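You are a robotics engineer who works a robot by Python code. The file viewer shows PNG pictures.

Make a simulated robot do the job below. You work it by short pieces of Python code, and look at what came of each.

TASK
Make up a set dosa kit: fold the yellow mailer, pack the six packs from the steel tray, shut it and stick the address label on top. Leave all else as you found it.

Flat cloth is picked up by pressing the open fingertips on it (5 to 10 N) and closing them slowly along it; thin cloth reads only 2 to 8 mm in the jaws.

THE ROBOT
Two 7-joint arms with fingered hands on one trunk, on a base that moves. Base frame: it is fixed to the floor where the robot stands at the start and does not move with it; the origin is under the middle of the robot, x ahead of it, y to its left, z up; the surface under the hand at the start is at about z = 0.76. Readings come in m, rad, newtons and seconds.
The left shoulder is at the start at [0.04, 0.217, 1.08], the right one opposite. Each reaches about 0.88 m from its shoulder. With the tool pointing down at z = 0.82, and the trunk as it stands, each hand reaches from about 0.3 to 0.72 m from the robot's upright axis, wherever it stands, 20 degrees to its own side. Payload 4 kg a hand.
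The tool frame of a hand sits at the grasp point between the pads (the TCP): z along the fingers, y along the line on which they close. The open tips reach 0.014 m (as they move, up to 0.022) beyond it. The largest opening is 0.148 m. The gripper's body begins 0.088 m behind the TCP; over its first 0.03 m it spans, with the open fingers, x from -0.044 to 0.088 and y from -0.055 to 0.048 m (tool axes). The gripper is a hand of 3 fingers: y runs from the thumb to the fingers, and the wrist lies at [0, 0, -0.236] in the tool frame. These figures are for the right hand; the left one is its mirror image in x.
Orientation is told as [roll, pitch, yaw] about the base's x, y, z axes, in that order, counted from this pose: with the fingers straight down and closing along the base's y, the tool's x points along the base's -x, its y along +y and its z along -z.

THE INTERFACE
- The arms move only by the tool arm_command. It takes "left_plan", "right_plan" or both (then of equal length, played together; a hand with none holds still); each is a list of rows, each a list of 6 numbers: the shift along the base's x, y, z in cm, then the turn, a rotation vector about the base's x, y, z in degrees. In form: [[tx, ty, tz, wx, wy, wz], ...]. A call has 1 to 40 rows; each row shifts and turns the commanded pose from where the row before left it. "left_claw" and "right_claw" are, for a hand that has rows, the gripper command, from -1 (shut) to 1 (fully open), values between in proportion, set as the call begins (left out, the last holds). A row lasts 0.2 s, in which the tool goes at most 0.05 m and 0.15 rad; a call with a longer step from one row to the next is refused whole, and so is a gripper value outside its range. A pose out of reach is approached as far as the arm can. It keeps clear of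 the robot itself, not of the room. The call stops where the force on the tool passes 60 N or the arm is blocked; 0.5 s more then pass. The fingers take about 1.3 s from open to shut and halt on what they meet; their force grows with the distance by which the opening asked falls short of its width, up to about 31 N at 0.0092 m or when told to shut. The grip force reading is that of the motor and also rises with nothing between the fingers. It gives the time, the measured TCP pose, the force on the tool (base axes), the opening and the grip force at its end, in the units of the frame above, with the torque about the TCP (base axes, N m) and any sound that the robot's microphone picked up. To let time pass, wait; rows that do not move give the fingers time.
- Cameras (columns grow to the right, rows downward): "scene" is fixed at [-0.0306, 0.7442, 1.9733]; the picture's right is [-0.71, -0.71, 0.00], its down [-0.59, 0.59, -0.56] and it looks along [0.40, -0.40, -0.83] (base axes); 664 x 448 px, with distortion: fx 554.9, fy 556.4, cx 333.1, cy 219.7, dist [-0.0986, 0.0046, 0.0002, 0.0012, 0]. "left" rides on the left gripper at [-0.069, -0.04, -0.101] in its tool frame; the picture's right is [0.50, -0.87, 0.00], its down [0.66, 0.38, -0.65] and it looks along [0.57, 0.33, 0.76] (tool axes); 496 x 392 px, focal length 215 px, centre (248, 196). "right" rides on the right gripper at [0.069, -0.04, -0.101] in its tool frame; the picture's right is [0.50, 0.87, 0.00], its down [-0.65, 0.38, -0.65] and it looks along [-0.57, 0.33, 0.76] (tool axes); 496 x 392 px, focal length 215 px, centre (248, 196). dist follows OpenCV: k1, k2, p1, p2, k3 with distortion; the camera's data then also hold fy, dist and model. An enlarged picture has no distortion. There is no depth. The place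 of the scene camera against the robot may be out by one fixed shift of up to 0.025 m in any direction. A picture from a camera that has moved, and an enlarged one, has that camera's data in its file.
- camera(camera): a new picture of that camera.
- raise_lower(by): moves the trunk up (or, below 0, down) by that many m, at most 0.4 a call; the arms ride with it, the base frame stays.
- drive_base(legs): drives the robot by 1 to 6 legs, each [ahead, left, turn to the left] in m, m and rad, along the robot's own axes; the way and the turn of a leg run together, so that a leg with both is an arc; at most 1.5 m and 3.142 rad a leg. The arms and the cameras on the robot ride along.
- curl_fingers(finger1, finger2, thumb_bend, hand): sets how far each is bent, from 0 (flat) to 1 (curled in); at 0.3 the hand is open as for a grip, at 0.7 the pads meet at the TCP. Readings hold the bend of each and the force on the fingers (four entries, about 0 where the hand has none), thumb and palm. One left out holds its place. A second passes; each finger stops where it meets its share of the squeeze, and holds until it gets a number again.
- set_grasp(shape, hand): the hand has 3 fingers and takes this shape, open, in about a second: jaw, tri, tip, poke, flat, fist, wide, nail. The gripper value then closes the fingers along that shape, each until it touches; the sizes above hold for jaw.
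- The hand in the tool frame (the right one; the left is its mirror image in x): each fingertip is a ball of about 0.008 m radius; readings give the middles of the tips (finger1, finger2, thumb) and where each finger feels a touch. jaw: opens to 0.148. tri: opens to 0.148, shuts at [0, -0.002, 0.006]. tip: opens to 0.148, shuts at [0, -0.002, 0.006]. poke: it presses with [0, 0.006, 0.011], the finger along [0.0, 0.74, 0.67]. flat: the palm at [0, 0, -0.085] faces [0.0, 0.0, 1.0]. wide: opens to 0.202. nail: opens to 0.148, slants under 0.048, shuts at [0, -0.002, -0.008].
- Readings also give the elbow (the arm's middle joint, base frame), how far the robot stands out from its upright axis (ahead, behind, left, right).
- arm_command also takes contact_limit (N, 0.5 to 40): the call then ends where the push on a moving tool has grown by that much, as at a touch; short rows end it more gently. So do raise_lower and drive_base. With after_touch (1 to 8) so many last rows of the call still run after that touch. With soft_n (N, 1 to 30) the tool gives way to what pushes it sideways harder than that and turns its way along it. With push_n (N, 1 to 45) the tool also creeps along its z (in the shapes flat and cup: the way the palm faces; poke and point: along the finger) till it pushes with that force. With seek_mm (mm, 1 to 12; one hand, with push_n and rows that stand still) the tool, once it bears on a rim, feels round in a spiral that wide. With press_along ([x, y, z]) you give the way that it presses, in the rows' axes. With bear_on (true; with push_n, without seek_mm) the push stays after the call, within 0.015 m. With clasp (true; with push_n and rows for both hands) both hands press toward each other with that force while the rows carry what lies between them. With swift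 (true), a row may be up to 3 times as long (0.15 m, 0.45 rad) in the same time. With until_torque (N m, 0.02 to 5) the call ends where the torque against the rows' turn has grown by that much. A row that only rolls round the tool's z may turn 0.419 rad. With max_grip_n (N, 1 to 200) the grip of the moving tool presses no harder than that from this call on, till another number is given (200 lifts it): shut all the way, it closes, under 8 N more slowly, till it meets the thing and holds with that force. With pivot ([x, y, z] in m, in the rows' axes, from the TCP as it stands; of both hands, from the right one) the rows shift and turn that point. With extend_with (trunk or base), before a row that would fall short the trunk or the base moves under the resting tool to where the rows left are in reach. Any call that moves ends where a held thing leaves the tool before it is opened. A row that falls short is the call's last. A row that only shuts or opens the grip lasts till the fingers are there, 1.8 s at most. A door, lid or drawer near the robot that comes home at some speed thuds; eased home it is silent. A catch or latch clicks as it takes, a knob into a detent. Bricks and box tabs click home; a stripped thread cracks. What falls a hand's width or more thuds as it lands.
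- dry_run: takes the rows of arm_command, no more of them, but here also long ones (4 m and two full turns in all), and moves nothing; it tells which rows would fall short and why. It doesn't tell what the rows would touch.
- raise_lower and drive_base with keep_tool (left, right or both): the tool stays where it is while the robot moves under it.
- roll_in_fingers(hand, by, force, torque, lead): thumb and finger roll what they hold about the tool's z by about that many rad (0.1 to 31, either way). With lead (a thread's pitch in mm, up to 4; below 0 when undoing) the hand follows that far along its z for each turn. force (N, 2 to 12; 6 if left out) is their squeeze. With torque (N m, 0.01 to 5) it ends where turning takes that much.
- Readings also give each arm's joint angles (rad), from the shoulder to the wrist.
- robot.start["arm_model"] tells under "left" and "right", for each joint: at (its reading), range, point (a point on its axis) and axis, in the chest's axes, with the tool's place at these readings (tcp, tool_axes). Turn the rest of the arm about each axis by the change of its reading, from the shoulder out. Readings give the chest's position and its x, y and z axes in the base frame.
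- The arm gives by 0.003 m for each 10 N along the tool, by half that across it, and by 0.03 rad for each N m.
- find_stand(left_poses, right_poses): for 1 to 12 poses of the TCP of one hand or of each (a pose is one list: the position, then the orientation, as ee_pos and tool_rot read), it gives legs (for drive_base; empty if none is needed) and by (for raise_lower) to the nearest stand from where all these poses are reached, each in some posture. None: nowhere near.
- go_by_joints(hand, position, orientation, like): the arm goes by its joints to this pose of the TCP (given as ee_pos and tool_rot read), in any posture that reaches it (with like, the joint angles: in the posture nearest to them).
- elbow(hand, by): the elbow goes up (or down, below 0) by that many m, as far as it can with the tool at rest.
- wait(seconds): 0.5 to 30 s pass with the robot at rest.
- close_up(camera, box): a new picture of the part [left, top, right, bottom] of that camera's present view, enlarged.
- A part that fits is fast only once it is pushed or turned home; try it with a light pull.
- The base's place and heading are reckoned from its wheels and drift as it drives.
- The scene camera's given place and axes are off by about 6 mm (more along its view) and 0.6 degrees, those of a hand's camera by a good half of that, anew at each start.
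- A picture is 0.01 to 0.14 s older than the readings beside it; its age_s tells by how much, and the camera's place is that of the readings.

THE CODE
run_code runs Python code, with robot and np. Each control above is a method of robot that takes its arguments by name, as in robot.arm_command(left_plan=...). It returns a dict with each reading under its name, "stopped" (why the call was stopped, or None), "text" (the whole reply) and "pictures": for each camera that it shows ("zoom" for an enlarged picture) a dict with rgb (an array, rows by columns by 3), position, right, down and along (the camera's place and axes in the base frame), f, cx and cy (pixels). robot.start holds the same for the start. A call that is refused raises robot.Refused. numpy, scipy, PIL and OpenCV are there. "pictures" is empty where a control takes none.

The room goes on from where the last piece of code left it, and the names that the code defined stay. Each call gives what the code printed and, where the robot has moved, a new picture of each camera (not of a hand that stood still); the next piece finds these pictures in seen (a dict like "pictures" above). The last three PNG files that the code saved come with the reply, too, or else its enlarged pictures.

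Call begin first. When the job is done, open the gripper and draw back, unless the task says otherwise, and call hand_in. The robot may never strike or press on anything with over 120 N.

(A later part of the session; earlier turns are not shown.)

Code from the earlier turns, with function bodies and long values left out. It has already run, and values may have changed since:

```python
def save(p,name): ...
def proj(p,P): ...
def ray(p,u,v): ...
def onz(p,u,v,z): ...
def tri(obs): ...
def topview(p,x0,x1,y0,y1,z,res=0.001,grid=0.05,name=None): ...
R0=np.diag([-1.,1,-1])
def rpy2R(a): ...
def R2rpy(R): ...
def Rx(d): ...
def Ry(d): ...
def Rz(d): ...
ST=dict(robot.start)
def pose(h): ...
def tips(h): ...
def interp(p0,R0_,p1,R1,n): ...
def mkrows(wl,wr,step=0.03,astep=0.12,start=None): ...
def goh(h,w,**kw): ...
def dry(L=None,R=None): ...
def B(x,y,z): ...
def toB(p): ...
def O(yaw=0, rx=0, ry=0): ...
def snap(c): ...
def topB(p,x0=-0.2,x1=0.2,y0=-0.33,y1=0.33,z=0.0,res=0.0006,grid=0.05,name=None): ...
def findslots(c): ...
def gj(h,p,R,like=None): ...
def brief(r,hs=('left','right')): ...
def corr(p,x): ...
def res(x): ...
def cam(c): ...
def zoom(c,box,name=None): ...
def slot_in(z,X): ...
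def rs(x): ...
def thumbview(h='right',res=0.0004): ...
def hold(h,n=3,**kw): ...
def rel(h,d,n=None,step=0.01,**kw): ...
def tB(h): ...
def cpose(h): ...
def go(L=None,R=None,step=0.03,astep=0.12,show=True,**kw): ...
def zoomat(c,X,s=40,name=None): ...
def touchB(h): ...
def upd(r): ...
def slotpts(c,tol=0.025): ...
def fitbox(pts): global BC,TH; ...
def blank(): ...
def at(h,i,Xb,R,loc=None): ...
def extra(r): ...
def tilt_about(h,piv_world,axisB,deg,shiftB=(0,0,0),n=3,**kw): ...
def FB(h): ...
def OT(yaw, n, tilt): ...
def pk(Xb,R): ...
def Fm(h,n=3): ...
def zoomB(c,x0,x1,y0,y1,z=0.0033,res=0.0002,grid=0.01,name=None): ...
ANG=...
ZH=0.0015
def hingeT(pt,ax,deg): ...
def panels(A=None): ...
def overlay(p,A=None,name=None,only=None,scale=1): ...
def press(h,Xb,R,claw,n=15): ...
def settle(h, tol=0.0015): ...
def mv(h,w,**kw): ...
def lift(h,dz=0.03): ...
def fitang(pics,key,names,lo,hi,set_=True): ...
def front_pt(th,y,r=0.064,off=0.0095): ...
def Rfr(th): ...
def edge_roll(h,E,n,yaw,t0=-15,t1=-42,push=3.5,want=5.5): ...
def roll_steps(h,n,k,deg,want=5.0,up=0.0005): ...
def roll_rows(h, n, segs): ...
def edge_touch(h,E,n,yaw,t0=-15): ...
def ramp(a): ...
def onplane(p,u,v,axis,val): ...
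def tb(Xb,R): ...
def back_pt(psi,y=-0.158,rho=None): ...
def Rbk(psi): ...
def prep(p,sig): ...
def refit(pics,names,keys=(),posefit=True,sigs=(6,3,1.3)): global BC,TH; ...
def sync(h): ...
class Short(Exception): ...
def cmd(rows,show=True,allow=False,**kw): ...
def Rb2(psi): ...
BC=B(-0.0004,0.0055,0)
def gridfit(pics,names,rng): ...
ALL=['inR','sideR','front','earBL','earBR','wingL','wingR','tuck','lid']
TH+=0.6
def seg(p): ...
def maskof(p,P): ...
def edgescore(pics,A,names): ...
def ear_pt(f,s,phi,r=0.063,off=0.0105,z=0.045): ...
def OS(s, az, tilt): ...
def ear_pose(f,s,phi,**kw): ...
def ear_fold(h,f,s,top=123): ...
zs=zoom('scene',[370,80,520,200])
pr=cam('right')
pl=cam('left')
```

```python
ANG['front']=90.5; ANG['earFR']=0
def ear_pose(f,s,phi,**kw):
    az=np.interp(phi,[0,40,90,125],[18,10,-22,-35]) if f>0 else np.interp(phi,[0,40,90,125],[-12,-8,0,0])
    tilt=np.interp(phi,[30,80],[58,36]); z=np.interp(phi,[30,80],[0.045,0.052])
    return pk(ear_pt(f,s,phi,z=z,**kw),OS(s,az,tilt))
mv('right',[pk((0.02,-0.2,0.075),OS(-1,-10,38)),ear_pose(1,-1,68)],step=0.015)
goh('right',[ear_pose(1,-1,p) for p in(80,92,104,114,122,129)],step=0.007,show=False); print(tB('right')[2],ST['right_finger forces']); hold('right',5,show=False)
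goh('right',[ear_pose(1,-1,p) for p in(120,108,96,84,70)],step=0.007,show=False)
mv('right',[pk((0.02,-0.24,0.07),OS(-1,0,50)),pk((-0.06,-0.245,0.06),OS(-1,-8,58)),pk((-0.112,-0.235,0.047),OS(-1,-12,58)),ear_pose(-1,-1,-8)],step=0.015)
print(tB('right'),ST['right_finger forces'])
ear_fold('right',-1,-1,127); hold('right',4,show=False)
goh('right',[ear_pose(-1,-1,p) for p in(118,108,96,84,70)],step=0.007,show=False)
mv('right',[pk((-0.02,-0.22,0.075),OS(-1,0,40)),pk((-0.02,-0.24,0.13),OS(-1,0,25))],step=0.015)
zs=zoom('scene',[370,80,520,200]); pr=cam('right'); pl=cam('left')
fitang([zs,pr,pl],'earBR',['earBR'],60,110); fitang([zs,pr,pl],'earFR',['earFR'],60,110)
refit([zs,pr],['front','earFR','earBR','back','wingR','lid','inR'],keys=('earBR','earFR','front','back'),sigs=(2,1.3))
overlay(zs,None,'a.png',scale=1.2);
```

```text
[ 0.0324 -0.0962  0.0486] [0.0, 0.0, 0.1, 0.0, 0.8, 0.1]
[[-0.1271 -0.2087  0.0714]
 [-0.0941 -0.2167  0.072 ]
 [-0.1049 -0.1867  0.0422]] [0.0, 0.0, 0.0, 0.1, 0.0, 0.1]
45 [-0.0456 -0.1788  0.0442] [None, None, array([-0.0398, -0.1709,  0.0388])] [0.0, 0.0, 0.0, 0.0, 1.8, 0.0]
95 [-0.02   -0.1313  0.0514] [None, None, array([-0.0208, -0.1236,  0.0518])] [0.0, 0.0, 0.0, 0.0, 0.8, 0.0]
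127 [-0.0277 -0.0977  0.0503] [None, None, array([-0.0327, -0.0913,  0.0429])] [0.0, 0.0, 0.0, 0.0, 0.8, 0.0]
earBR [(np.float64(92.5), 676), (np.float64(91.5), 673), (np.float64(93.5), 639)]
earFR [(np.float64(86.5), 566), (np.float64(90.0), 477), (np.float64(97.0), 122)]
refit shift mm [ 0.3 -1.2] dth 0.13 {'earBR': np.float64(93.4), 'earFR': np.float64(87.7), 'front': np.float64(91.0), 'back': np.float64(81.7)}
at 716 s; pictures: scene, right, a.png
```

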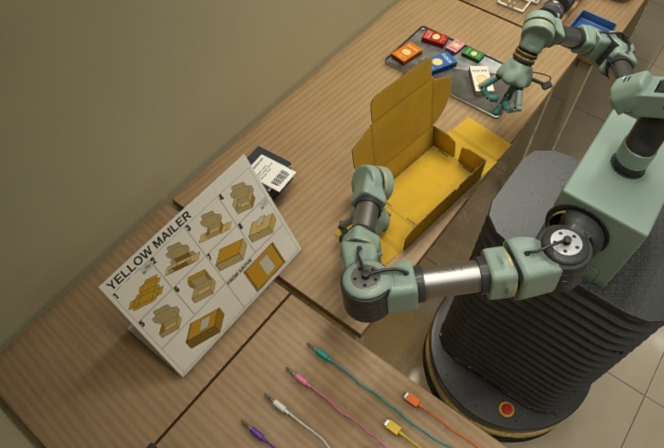

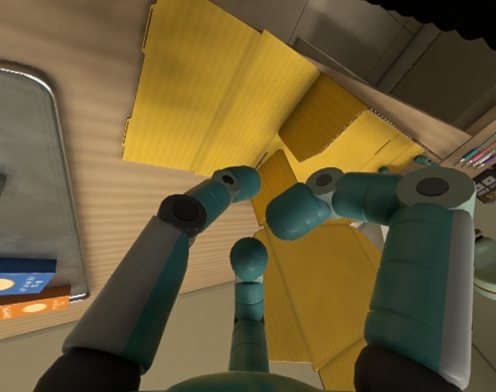

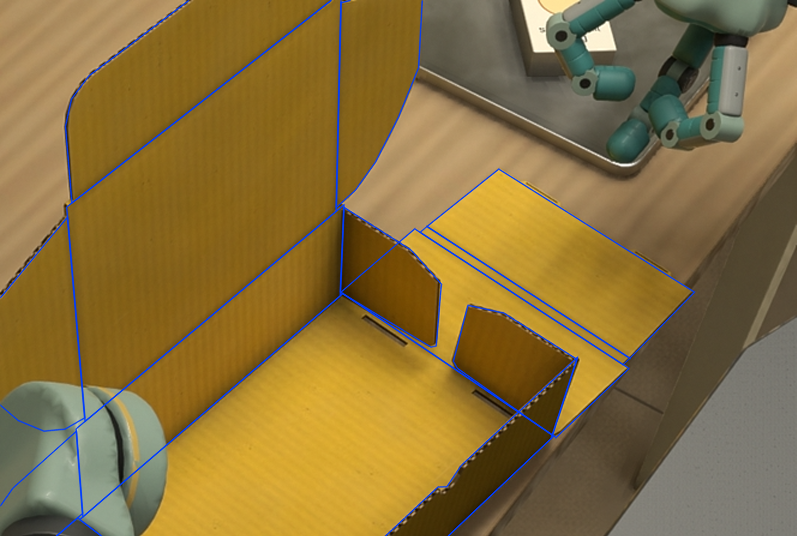

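```python
upd(robot.set_grasp(shape='jaw',hand='right'))
lift('left',0.04); mv('left',(B(-0.01,0.27,0.13),O(150)))
mv('right',[(B(-0.01,-0.12,0.14),O(0)),(B(-0.005,-0.03,0.13),O(0))],right_claw=-0.05)
upd(robot.set_grasp(shape='poke',hand='left'))
mv('right',(B(-0.005,-0.03,0.05),O(0)))
press('right',(-0.005,-0.03),O(0),-0.05,22)
mv('left',pk((0.0,0.26,0.13),OS(1,0,25)))
fitbox(slotpts('left')+slotpts('right'))
pl=cam('left'); pr=cam('right')
refit([pl,pr],['front','earFL','earBL','back','wingL','lid','inL'],keys=('earBL','earFL','front','back'),sigs=(2,1.3),posefit=False)
overlay(pl,None,'a.png',scale=1.6)
def ear_pose(f,s,phi,**kw):
    az=np.interp(phi,[0,40,90,125],[15,8,-22,-35]) if f>0 else np.interp(phi,[0,40,90,125],[-12,-8,0,0])
    return pk(ear_pt(f,s,phi,z=0.052,**kw),OS(s,az,34))
dry(L=[pk((0.06,0.25,0.09),OS(1,8,34)),pk((0.12,0.235,0.055),OS(1,15,34))]+[ear_pose(1,1,p) for p in(-8,20,45,70,90,110,127)])
print(toB([0.543,0.327,0.76]),toB([0.672,0.348,1.05]),toB(ST['left_elbow']))
```

```text
right holds [[-0.0404, -0.0086, 0.0109], [0.0342, -0.008, 0.0117], [-0.003, -0.0722, 0.0105]] [-1.  -2.7 22.8]
slots [0, 1, 0] shift [0.0004 0.0029] dth -0.33 res 0.0015
refit shift mm None dth 0.00 {'earBL': np.float64(2.7), 'earFL': np.float64(-1.0), 'front': np.float64(91.5), 'back': np.float64(81.7)}
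every row is in reach
left fingertips at the last pose, as now bent (base frame): [[0.451, 0.018, 0.847], [0.477, 0.036, 0.848], [0.472, 0.016, 0.81]]
[0.1044 0.4071 0.    ] [0.2334 0.4283 0.29  ] [-0.2387  0.4998  0.2925]
at 744 s; pictures: scene, right, left, a.png
```

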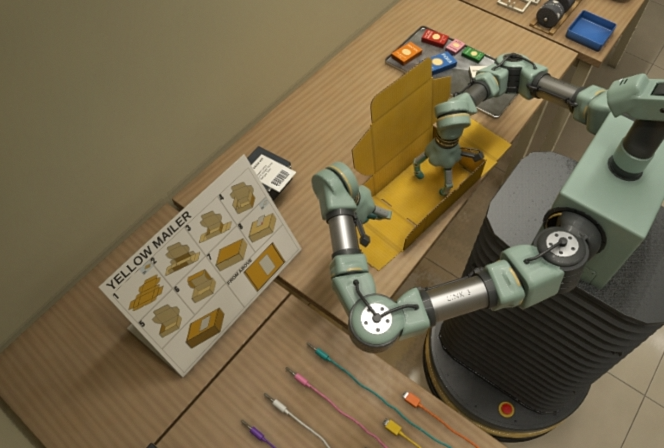

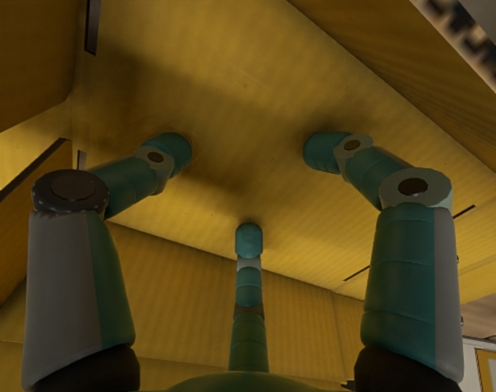

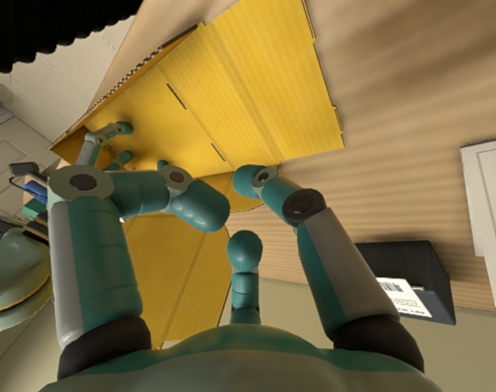

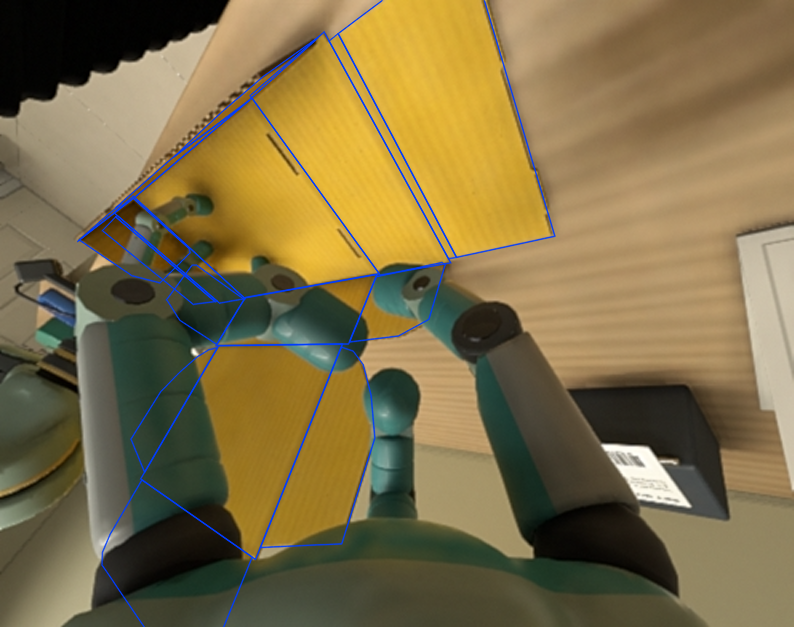

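```python
ANG.update(earBL=0,earFL=0,front=90.5)
mv('left',[pk((0.05,0.235,0.075),OS(1,5,30)),pk((0.115,0.226,0.055),OS(1,12,30)),ear_pose(1,1,-9)],step=0.015); print(tB('left'),ST['left_finger forces'])
ok=ear_fold('left',1,1,126); hold('left',4,show=False)
goh('left',[ear_pose(1,1,p) for p in(118,108,96,84,70)],step=0.007,show=False)
mv('left',[pk((0.02,0.225,0.07),OS(1,0,34)),pk((-0.06,0.23,0.06),OS(1,-8,34)),pk((-0.112,0.226,0.054),OS(1,-12,34)),ear_pose(-1,1,-9)],step=0.015); print(tB('left'),ST['left_finger forces'])
ear_fold('left',-1,1,128); hold('left',4,show=False)
goh('left',[ear_pose(-1,1,p) for p in(118,108,96,84,70)],step=0.007,show=False)
mv('left',[pk((-0.02,0.22,0.075),OS(1,0,34)),pk((-0.03,0.24,0.13),OS(1,0,22))],step=0.015)
zs=zoom('scene',[330,110,490,260]); pr=cam('right'); pl=cam('left')
fitang([zs,pl],'earBL',['earBL'],60,110); fitang([zs,pl],'earFL',['earFL'],60,110)
refit([pl,zs],['front','earFL','earBL','back','wingL','lid','inL'],keys=('earBL','earFL','front','back'),sigs=(2,1.3))
overlay(pl,None,'a.png',scale=1.6);
```

```text
[[0.1002 0.2043 0.0866]
 [0.1313 0.1954 0.0878]
 [0.1124 0.1863 0.05  ]] [0.0, 0.0, 0.0, 0.0, 0.0, 0.0]
45 [0.0541 0.1795 0.0492] [None, None, array([0.0487, 0.1749, 0.0448])] [0.0, 0.0, 0.0, 0.1, 1.1, 0.1]
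95 [0.0285 0.1348 0.0486] [None, array([0.0804, 0.157 , 0.1153]), array([0.026 , 0.1277, 0.0436])] [0.0, 8.5, 0.0, 0.1, 0.8, 0.0]
[[-0.1236  0.1972  0.0864]
 [-0.0926  0.2043  0.0882]
 [-0.1044  0.1867  0.0499]] [0.1, 0.0, 0.0, 0.1, 0.1, 0.0]
45 [-0.0472  0.1782  0.0505] [None, None, array([-0.0418,  0.1733,  0.0437])] [0.1, 0.0, 0.0, 0.1, 1.1, 0.1]
95 [-0.0209  0.132   0.0486] [None, None, array([-0.021 ,  0.1254,  0.0484])] [0.0, 0.0, 0.1, 0.1, 1.3, 0.1]
128 [-0.0272  0.0963  0.0501] [None, None, array([-0.0319,  0.0899,  0.0457])] [0.0, 0.0, 0.1, 0.0, 1.0, 0.0]
earBL [(np.float64(77.5), 131), (np.float64(99.0), 65), (np.float64(97.0), 57)]
earFL [(np.float64(84.5), 101), (np.float64(96.5), 100), (np.float64(95.5), 100)]
refit shift mm [ 3.4 -3.8] dth -1.21 {'earBL': np.float64(76.6), 'earFL': np.float64(87.2), 'front': np.float64(91.1), 'back': np.float64(83.8)}
at 782 s; pictures: scene, left, a.png
```

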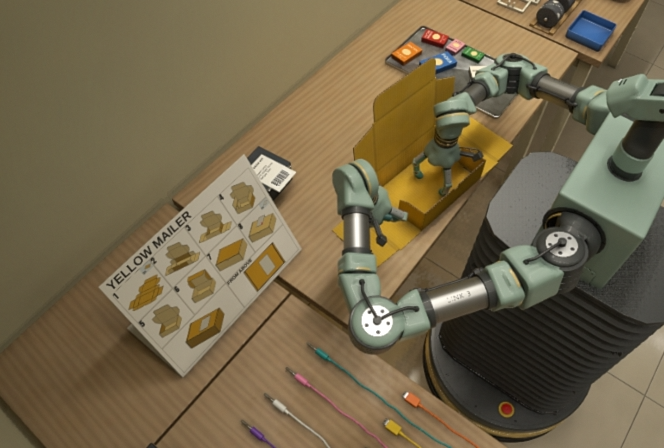

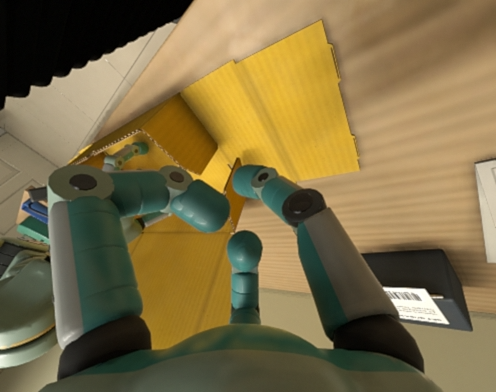

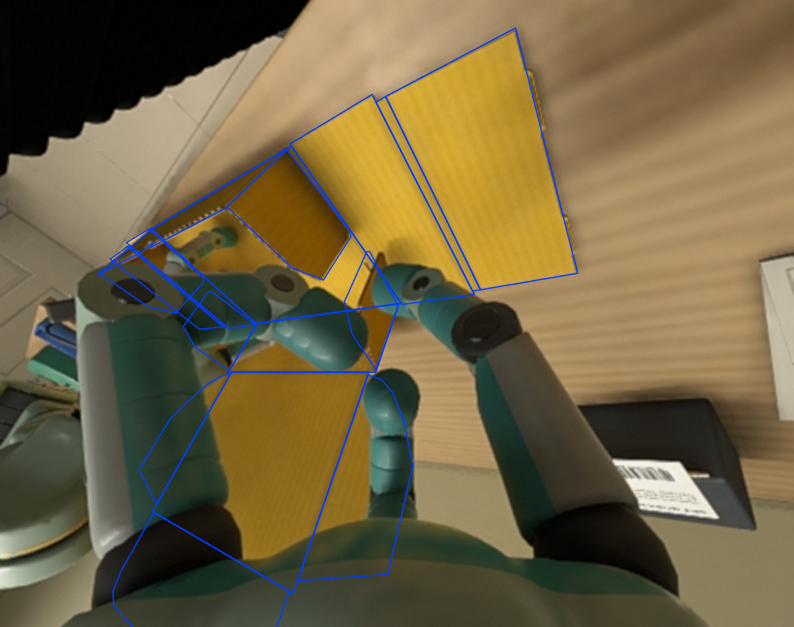

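```python
fitbox(slotpts('right')+slotpts('left'))
fitang([pl],'earBL',['earBL'],50,90); fitang([zs,pl],'wingL',['wingL'],-15,30)
def ear_pose2(f,s,phi): return pk(ear_pt(f,s,phi,z=0.052),OS(s,np.interp(phi,[50,125],[-30,-38]),36))
mv('left',[pk((0.0,0.205,0.075),OS(1,-25,36)),ear_pose2(1,1,56)],step=0.015); print(tB('left'),ST['left_finger forces'])
for ps in[(68,80,92),(104,114,121,127)]:
    goh('left',[ear_pose2(1,1,p) for p in ps],step=0.007,show=False); print(tB('left')[2],touchB('left'),ST['left_finger forces'])
    assert max(ST['left_finger forces'])<4
hold('left',4,show=False)
goh('left',[ear_pose2(1,1,p) for p in(118,108,96,84,70)],step=0.007,show=False)
mv('left',[pk((0.0,0.21,0.075),OS(1,-20,34)),pk((-0.03,0.22,0.14),OS(1,0,15))],step=0.015)
zs=zoom('scene',[330,110,490,260]); pr=cam('right'); pl=cam('left')
fitang([zs,pl],'earBL',['earBL'],60,110); fitang([zs,pl],'earFL',['earFL'],60,110)
refit([pl],['front','earFL','earBL','back','wingL','lid','inL'],keys=('earBL','earFL','front','back','wingL'),sigs=(2,1.3),posefit=False)
overlay(pl,None,'a.png',scale=1.6);
```

```text
slots [0] shift [-0.0016  0.0002] dth 0.00 res 0.0
earBL [(np.float64(68.0), 144), (np.float64(63.0), 100), (np.float64(74.5), 17)]
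wingL [(np.float64(-1.5), 1128), (np.float64(-4.0), 1021), (np.float64(-7.0), 694)]
[[0.0205 0.1758 0.0845]
 [0.0476 0.1924 0.086 ]
 [0.0425 0.1709 0.0484]] [0.0, 0.0, 0.0, 0.0, 0.0, 0.0]
[0.0268 0.1352 0.0483] [None, None, array([0.0259, 0.1277, 0.0425])] [0.1, 0.0, 0.1, 0.1, 0.4, 0.0]
[0.034  0.096  0.0471] [None, None, array([0.0349, 0.0893, 0.0434])] [0.1, 0.0, 0.0, 0.0, 0.9, 0.1]
earBL [(np.float64(104.0), 136), (np.float64(107.5), 73), (np.float64(86.5), 66)]
earFL [(np.float64(88.0), 139), (np.float64(103.0), 85), (np.float64(82.0), 68)]
refit shift mm None dth 0.00 {'earBL': np.float64(104.0), 'earFL': np.float64(89.1), 'front': np.float64(91.6), 'back': np.float64(83.8), 'wingL': np.float64(-3.8)}
at 801 s; pictures: scene, left, a.png
```

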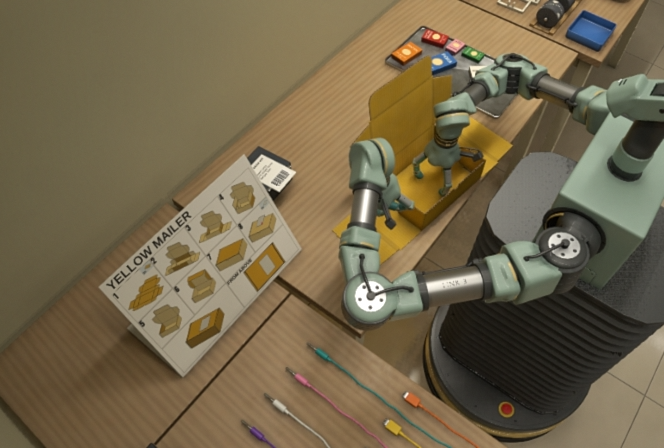

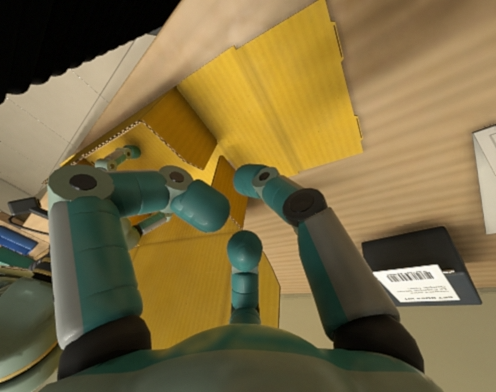

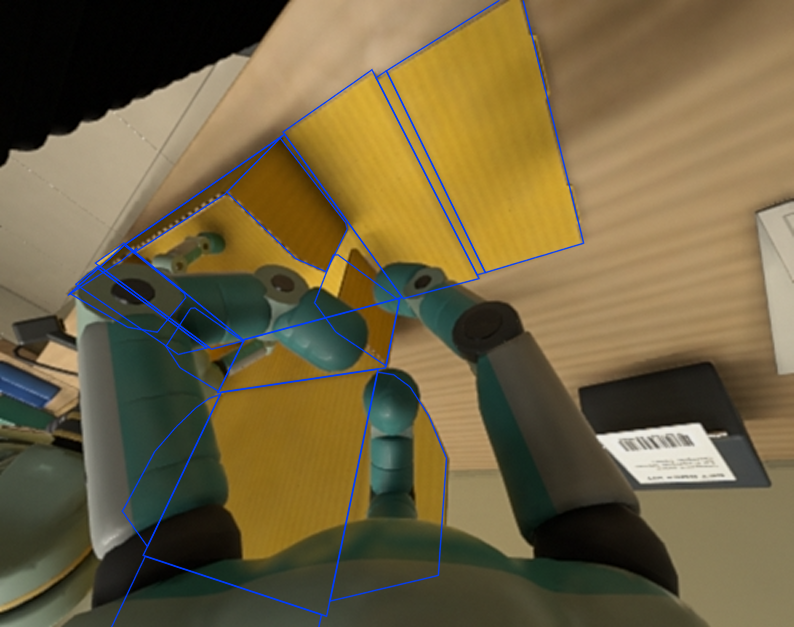

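```python
ANG.update(earBL=88,earFL=88,front=90.5,back=83,wingL=0)
lift('right',0.03); mv('right',[(B(-0.005,-0.03,0.14),O(0)),(B(-0.03,-0.22,0.17),O(0))])
upd(robot.set_grasp(shape='jaw',hand='left'))
mv('left',(B(-0.04,0.10,0.15),O(120)))
fitbox(slotpts('right')+slotpts('left'))
zs=zoom('scene',[290,45,520,275]); pr=cam('right'); pl=cam('left')
refit([pl,pr],['front','earFL','earBL','earFR','earBR','back','wingL','wingR','lid','inL','inR'],keys=('front','back'),sigs=(2,1.3))
overlay(pl,None,'a.png',scale=1.4); overlay(pr,None,'b.png',scale=1.4); overlay(zs,None,'c.png',scale=1.2); print(BC,TH)
```

```text
slots [2, 2] shift [ 0.0007 -0.0008] dth 0.00 res 0.0004
refit shift mm [ 0.2 -0.3] dth -0.13 {'front': np.float64(91.9), 'back': np.float64(81.4)}
[ 0.4406 -0.0846  0.76  ] -1.4289560515419197
at 815 s; pictures: scene, right, left, a.png, b.png, c.png
```

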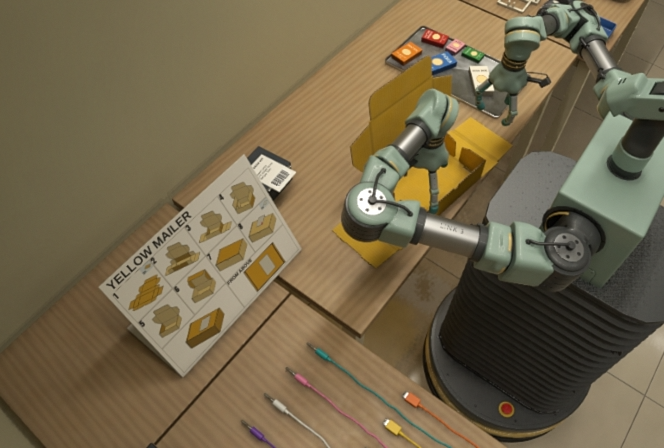

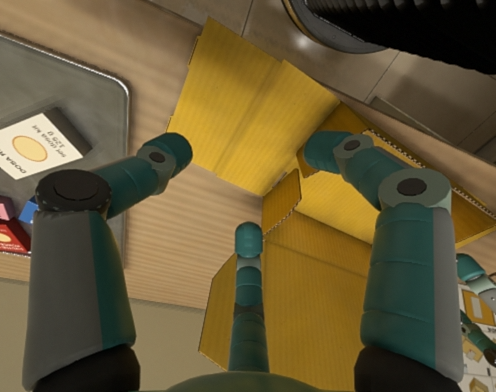

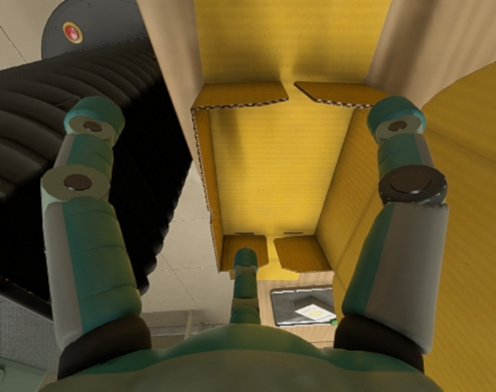

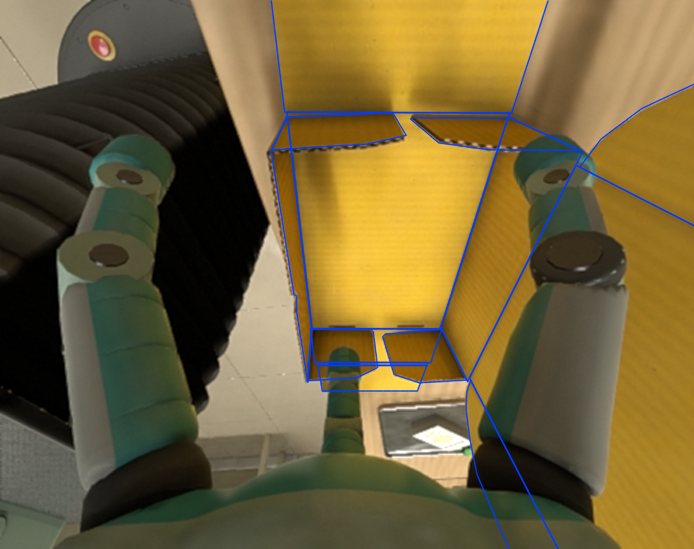

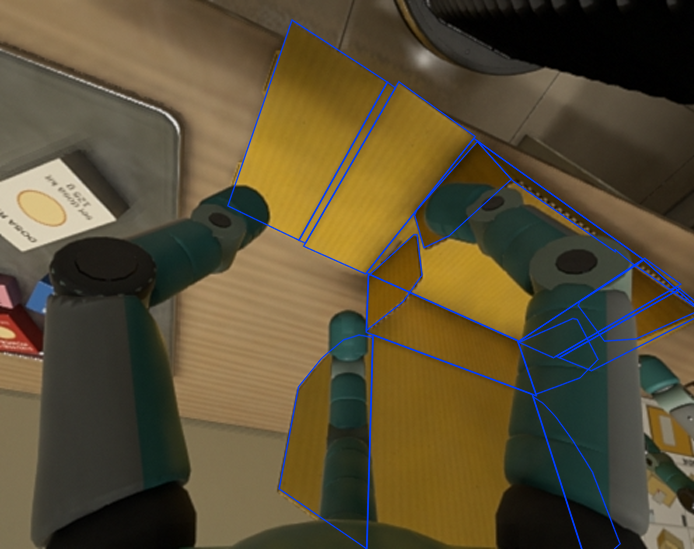

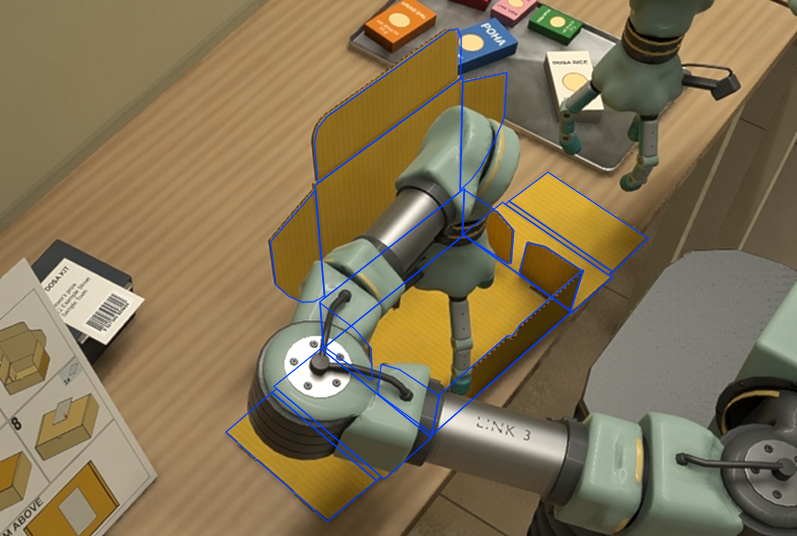

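```python
upd(robot.set_grasp(shape='poke',hand='right'))
def pinch_front(h,y):
    mv(h,(B(-0.081,y,0.125),O(90)),**{h+'_claw':-0.4})
    mv(h,(B(-0.081,y,0.056),O(90)))
    hold(h,6,max_grip_n=22,**{h+'_claw':-1})
def tipped(y,a):
    piv=np.array([0.0843,y,0.0]); q=piv+Ry(a)@(np.array([-0.081,y,0.056])-piv)
    return (B(*q),Rz(TH)@Ry(a)@Rz(90)@R0)
pinch_front('left',0.03)
goh('left',tipped(0.03,3),step=0.006,show=False)
BC=np.array([0.465,-0.048,0.76]); TH=6.0
goh('left',tipped(0.03,3),step=0.005,astep=0.03)
goh('left',tipped(0.03,0.3),step=0.005,show=False)
zs=zoom('scene',[290,45,520,275]); pr=cam('right'); pl=cam('left')
refit([zs,pr],['front','earFR','earBR','back','wingL','wingR','lid','inL','inR','tuck'],keys=('back',),sigs=(4,2,1.3))
overlay(zs,None,'c.png',scale=1.2); print(BC,TH)
```

```text
t=827.2 stop=None
 l B=[-0.0812  0.0306  0.0555] rpy=[-0.1  0.2 90. ] F=[0.4 0.3 0. ] T=[0.0, 0.02, 0.01] w=0.0038 gf=21.9 ff=[0.0, 0.0, 0.0, 0.0, 20.3, 0.0]
t=830.1 stop=None
 l B=[-0.079   0.0314  0.0654] rpy=[ 3.1  0.1 90. ] F=[ 0.2 -0.2  0. ] T=[-0.04, 0.0, -0.02] w=0.0038 gf=22.2 ff=[0.0, 0.0, 0.0, 0.1, 20.0, 0.0]
refit shift mm [-0.7 -8.2] dth -8.84 {'back': np.float64(78.6)}
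[ 0.4651 -0.0562  0.76  ] -2.8412802131985124
at 831 s; pictures: scene, right, left, c.png
```

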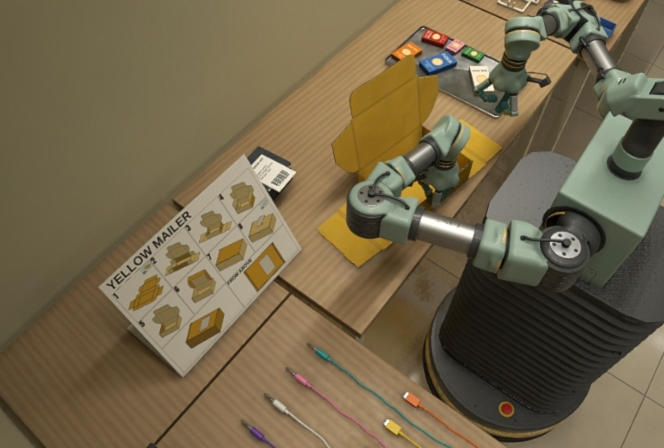

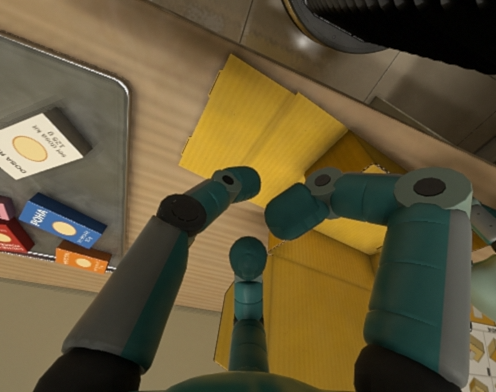

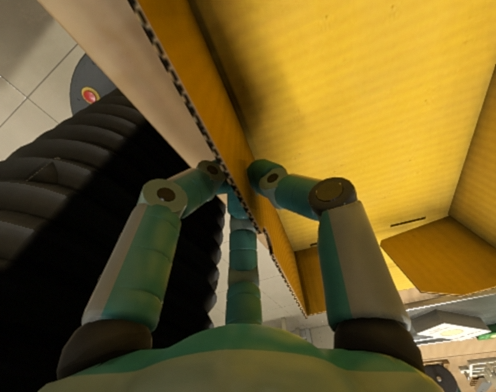

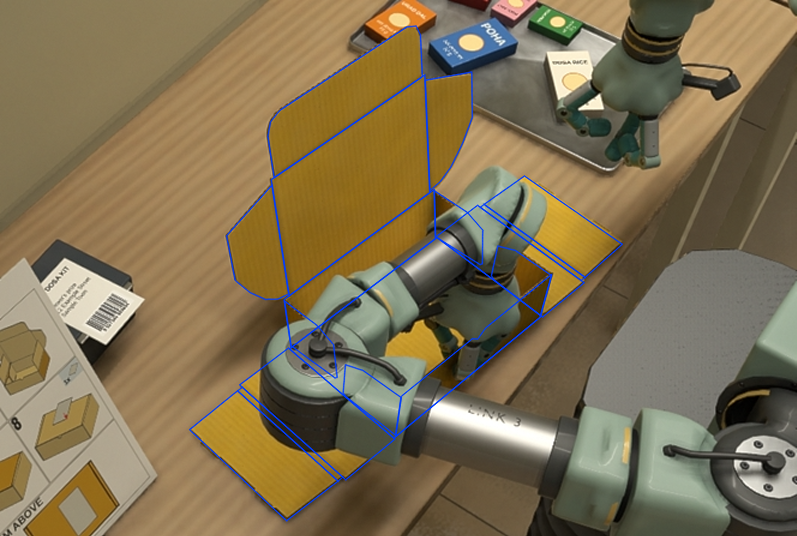

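```python
def tipper(h):
    p0,Rl=cpose(h); piv=B(0.0843,0,0)
    def f(a):
        Q=Rz(TH)@Ry(a)@Rz(-TH); return (piv+Q@(p0-piv),Q@Rl)
    return f
tp=tipper('left')
mv('right',[pk((-0.04,-0.33,0.10),OS(-1,-5,40)),pk((-0.04,-0.315,0.03),OS(-1,-5,45))])
goh('left',[tp(a) for a in(6,12,18)],step=0.006,show=False)
pr=cam('right'); save(pr,'a.png')
print(tB('right'),toB([0.47,-0.415,0.76]))
```

```text
[[-0.0573 -0.3346  0.0615]
 [-0.0248 -0.3373  0.0612]
 [-0.0391 -0.3157  0.0281]] [ 0.0226 -0.3581  0.    ]
at 840 s; pictures: scene, right, left, a.png
```

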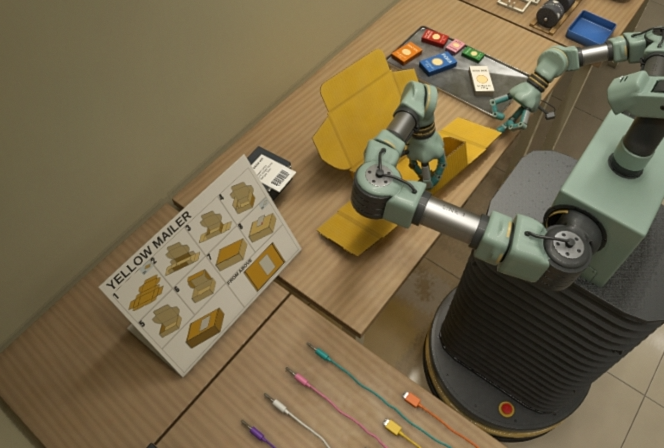

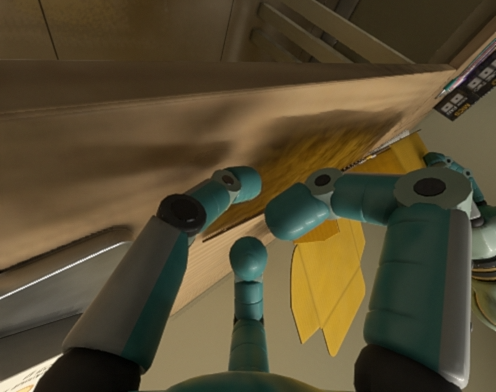

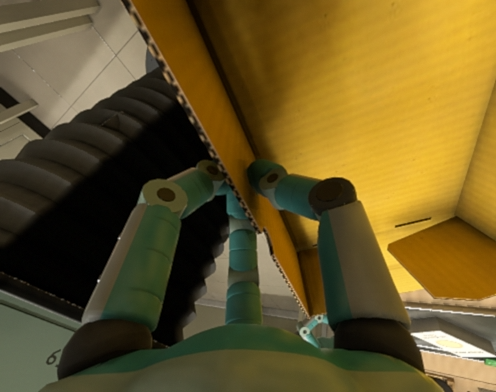

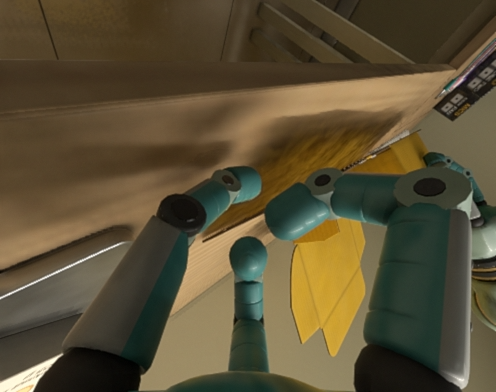

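```python
RS=OS(-1,-5,51)
goh('right',[pk((-0.035,-0.305,0.0155),RS),pk((-0.033,-0.278,0.0155),RS)],step=0.006,show=False); print(tB('right')[2],ST['right_finger forces'])
goh('left',[tp(a) for a in(12,6,1)],step=0.006,show=False); print(ST['right_finger forces'])
hold('left',4,left_claw=-0.4,show=False)
rel('left',[0,0,0.07],show=False)
mv('left',[(B(-0.03,0.06,0.135),O(135)),(B(-0.005,0.035,0.125),O(180))],left_claw=-0.15)
zs=zoom('scene',[290,45,520,275]); pr=cam('right'); pl=cam('left')
overlay(pl,None,'a.png',scale=1.4); overlay(zs,None,'c.png',scale=1.2); print(ST['right_finger forces'])
```

```text
[-0.0323 -0.2755  0.0136] [0.0, 0.1, 0.0, 0.0, 0.0, 0.0]
[0.5, 0.1, 0.1, 0.0, 0.0, 0.1]
[0.1, 0.1, 0.0, 0.0, 0.3, 0.0]
at 858 s; pictures: scene, right, left, a.png, c.png
```

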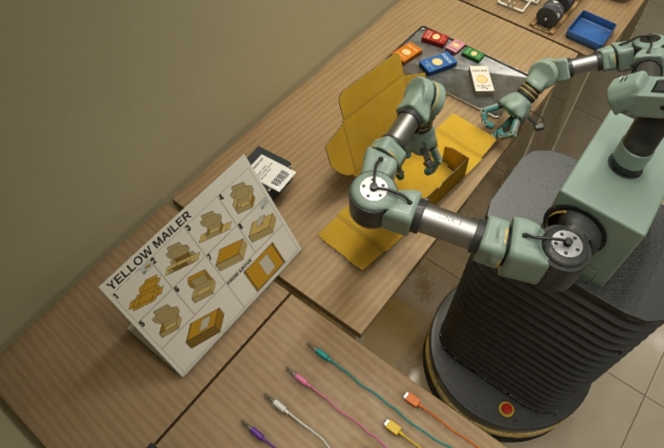

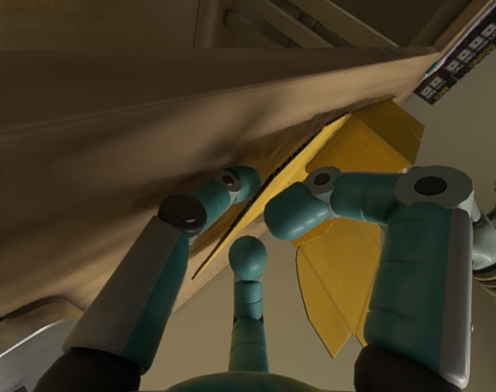

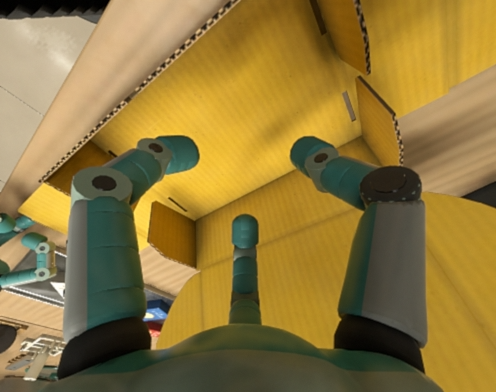

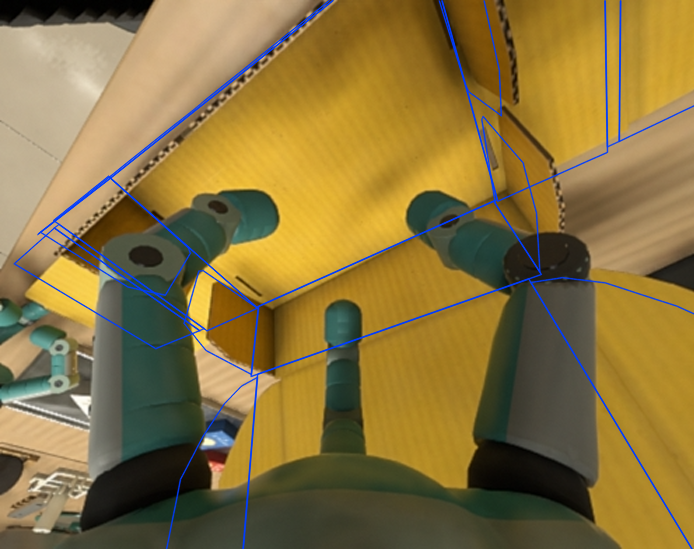

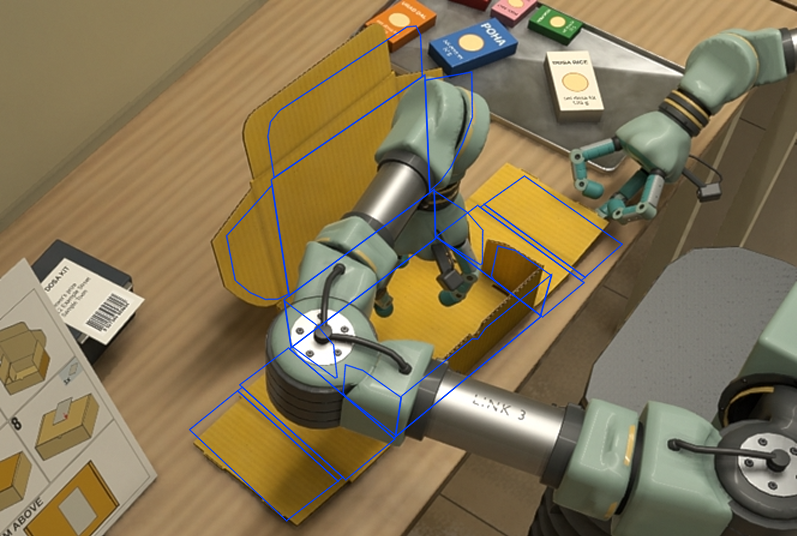

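```python
rel('right',[0.004,0.011,-0.001],step=0.004,show=False); print(tB('right')[2],ST['right_finger forces'])
goh('left',(B(0.0,0.04,0.034),O(180)),step=0.01,show=False)
hold('left',10,push_n=22,bear_on=True,show=False); print(tB('left'),ST['right_finger forces'],touchB('right'))
ANG.update(sideR=7,spR=2,inR=2,back=76)
zs=zoom('scene',[290,45,520,275]); pr=cam('right'); pl=cam('left')
refit([zs,pl],['front','earFR','earBR','back','wingL','wingR','lid','inL','inR','tuck'],keys=('back','sideR','front'),sigs=(4,2,1.3))
overlay(zs,None,'c.png',scale=1.2); overlay(pr,None,'b.png',scale=1.4); print(tB('right')[2],tB('left'))
```

```text
[-0.0293 -0.2657  0.0108] [0.0, 0.0, 0.0, 0.1, 2.1, 0.0]
[[-0.0328  0.0203  0.0118]
 [ 0.0356  0.0206  0.0118]
 [ 0.001   0.0786  0.0128]] [0.0, 0.0, 0.0, 0.0, 3.1, 0.0] [None, None, array([-0.0316, -0.2874, -0.0009])]
refit shift mm [3.5 6.3] dth 3.88 {'back': np.float64(76.0), 'sideR': np.float64(7.6), 'front': np.float64(92.0)}
[-0.0513 -0.2691  0.0113] [[-0.0352  0.0164  0.0118]
 [ 0.033   0.0121  0.0118]
 [ 0.0024  0.0723  0.0128]]
at 864 s; pictures: scene, right, left, c.png, b.png
```

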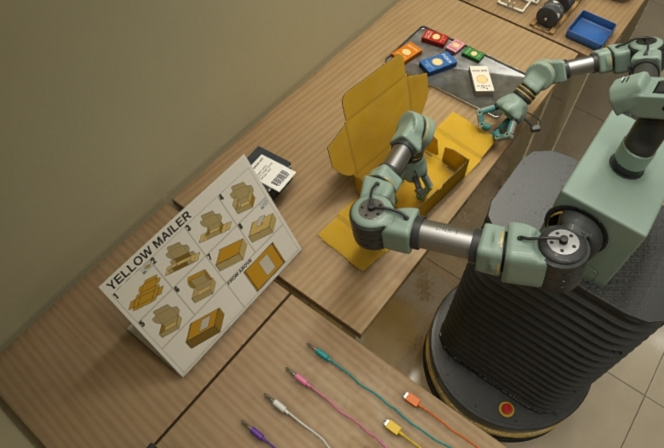

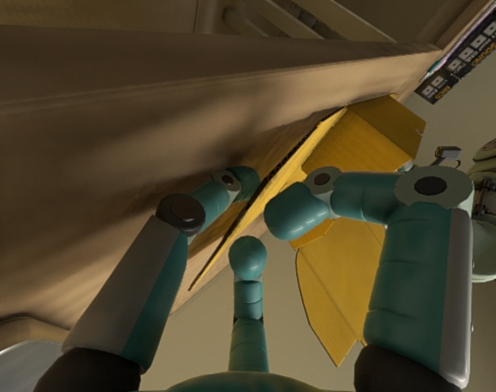

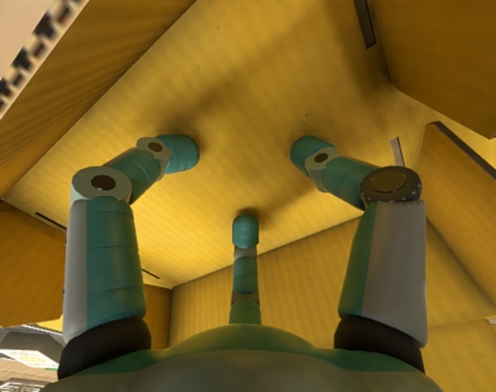

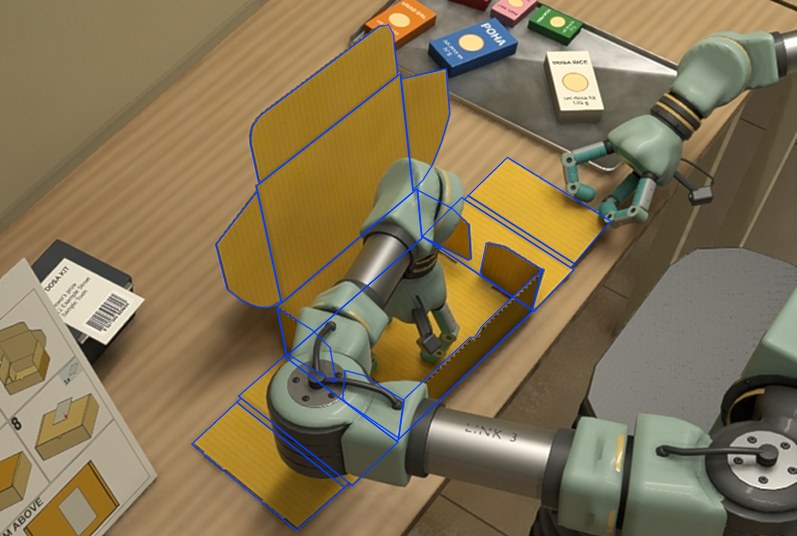

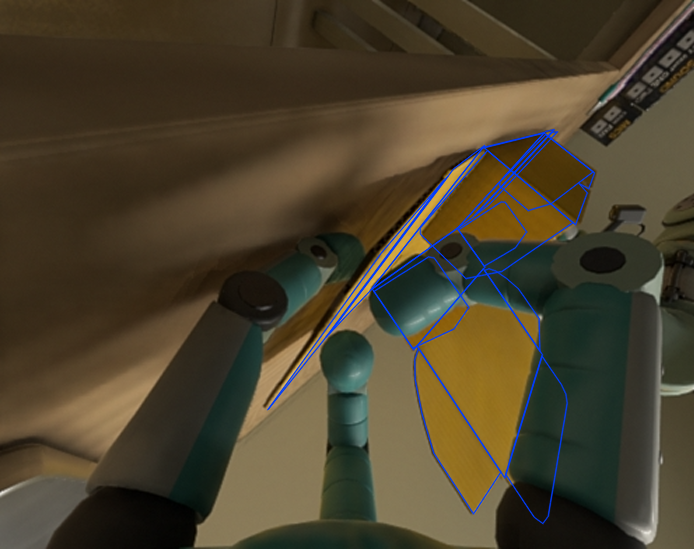

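```python
def side_pt(s,psi,r,x=-0.01):
    t=np.radians(psi); return np.array([x,s*(0.1278+r*np.cos(t)),ZH+r*np.sin(t)])
def side_pose(s,psi,x0=-0.05):
    r=np.interp(psi,[5,20,45,100],[0.142,0.142,0.134,0.134]); x=np.interp(psi,[8,35],[x0,-0.01]); tilt=np.interp(psi,[5,22,60],[51,66,70])
    return pk(side_pt(s,psi,r,x),OS(s,np.interp(psi,[5,40],[-5,0]),tilt))
sync('right')
for ps in[(9,15,22,30,38,46),(55,64,73,82),(90,96,101)]:
    goh('right',[side_pose(-1,p) for p in ps],step=0.008,show=False); print(ps[-1],tB('right')[2],touchB('right'),ST['right_finger forces'],ST['left_finger forces'])
    assert max(ST['right_finger forces'])<5
ANG.update(sideR=88,spR=14,inR=12)
zs=zoom('scene',[350,60,510,200]); pr=cam('right'); pl=cam('left')
refit([zs,pl],['earFR','earBR','back','wingR','inR','sideR'],keys=('back','sideR','spR'),sigs=(3,1.3),posefit=False)
overlay(zs,None,'c.png',scale=1.2);
```

```text
46 [-0.0085 -0.2216  0.0975] [None, None, array([-0.0084, -0.2161,  0.1   ])] [0.0, 0.0, 0.1, 0.0, 1.4, 0.0] [14.1, 5.6, 0.0, 0.0, 2.2, 0.0]
82 [-0.0105 -0.1472  0.1328] [None, None, array([-0.0104, -0.1378,  0.1306])] [0.0, 0.0, 0.0, 0.1, 0.9, 0.0] [10.5, 8.3, 0.0, 0.0, 3.2, 0.0]
101 [-0.0089 -0.1051  0.1329] [None, None, array([-0.0093, -0.0958,  0.1302])] [0.0, 0.1, 0.1, 0.0, 2.3, 0.0] [13.4, 3.4, 0.0, 0.0, 5.3, 0.0]
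refit shift mm None dth 0.00 {'back': np.float64(76.1), 'sideR': np.float64(90.6), 'spR': np.float64(23.7)}
at 874 s; pictures: scene, right, c.png
```

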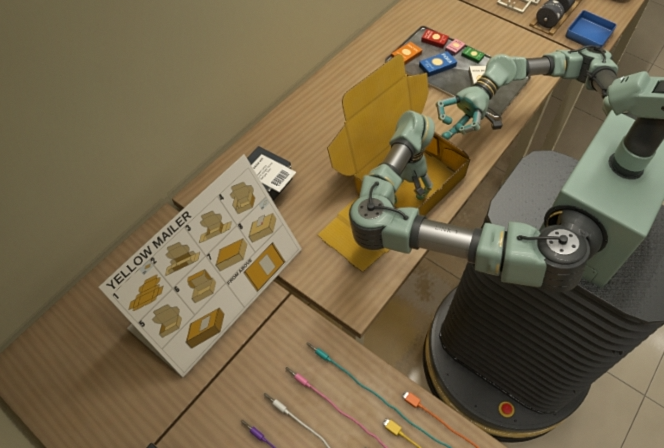

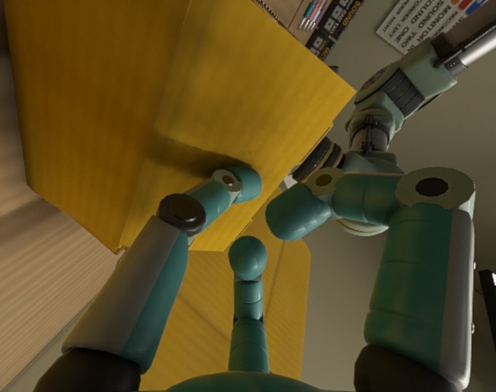

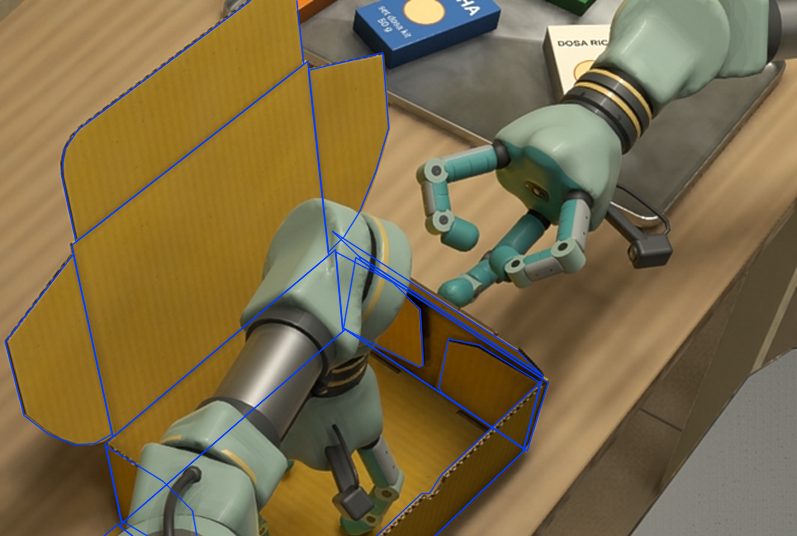

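```python
def inner_pt(s,al,rho=0.058,x=0.0,off=0.0105):
    sg=np.radians(min(al*0.62,90)); a=np.radians(al)
    Yz=np.array([0,0.0795])+0.0074*np.array([np.sin(sg),np.cos(sg)])+rho*np.array([np.sin(a),np.cos(a)])+off*np.array([-np.cos(a),np.sin(a)])
    return np.array([x,s*(0.1278-Yz[0]),Yz[1]])
def inner_pose(s,al): return pk(inner_pt(s,al,0.056,-0.005),OS(s,0,np.interp(al,[35,90,115],[68,32,18])))
for ps in[(45,55,65,75),(85,95),(105,113)]:
    goh('right',[inner_pose(-1,p) for p in ps],step=0.007,show=False); print(ps[-1],tB('right')[2],touchB('right'),ST['right_finger forces'],ST['left_finger forces'])
    assert max(ST['right_finger forces'])<9
ANG.update(sideR=88,spR=65,inR=45,back=84)
zs=zoom('scene',[350,60,510,200]); pr=cam('right'); pl=cam('left')
overlay(zs,None,'c.png',scale=1.2); overlay(pl,None,'a.png',scale=1.6);
```

```text
75 [-0.0051 -0.0739  0.109 ] [None, None, array([-0.0044, -0.0718,  0.1019])] [0.0, 0.0, 0.0, 0.1, 3.3, 0.0] [13.9, 5.7, 0.0, 0.0, 2.3, 0.1]
95 [-0.0027 -0.067   0.0928] [None, None, array([-0.0032, -0.0666,  0.0848])] [0.1, 0.0, 0.1, 0.0, 4.3, 0.1] [13.5, 3.8, 0.0, 0.0, 4.1, 0.0]
113 [-0.0029 -0.0636  0.0831] [None, None, array([-0.0041, -0.0672,  0.0757])] [0.1, 0.0, 0.0, 0.0, 17.8, 0.1] [11.6, 5.9, 0.0, 0.1, 3.6, 0.1]
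Traceback (most recent call last):
  File "code87", line 9, in <module>
    assert max(ST['right_finger forces'])<9
           ^^^^^^^^^^^^^^^^^^^^^^^^^^^^^^^^
AssertionError
at 879 s; pictures: scene, right
```

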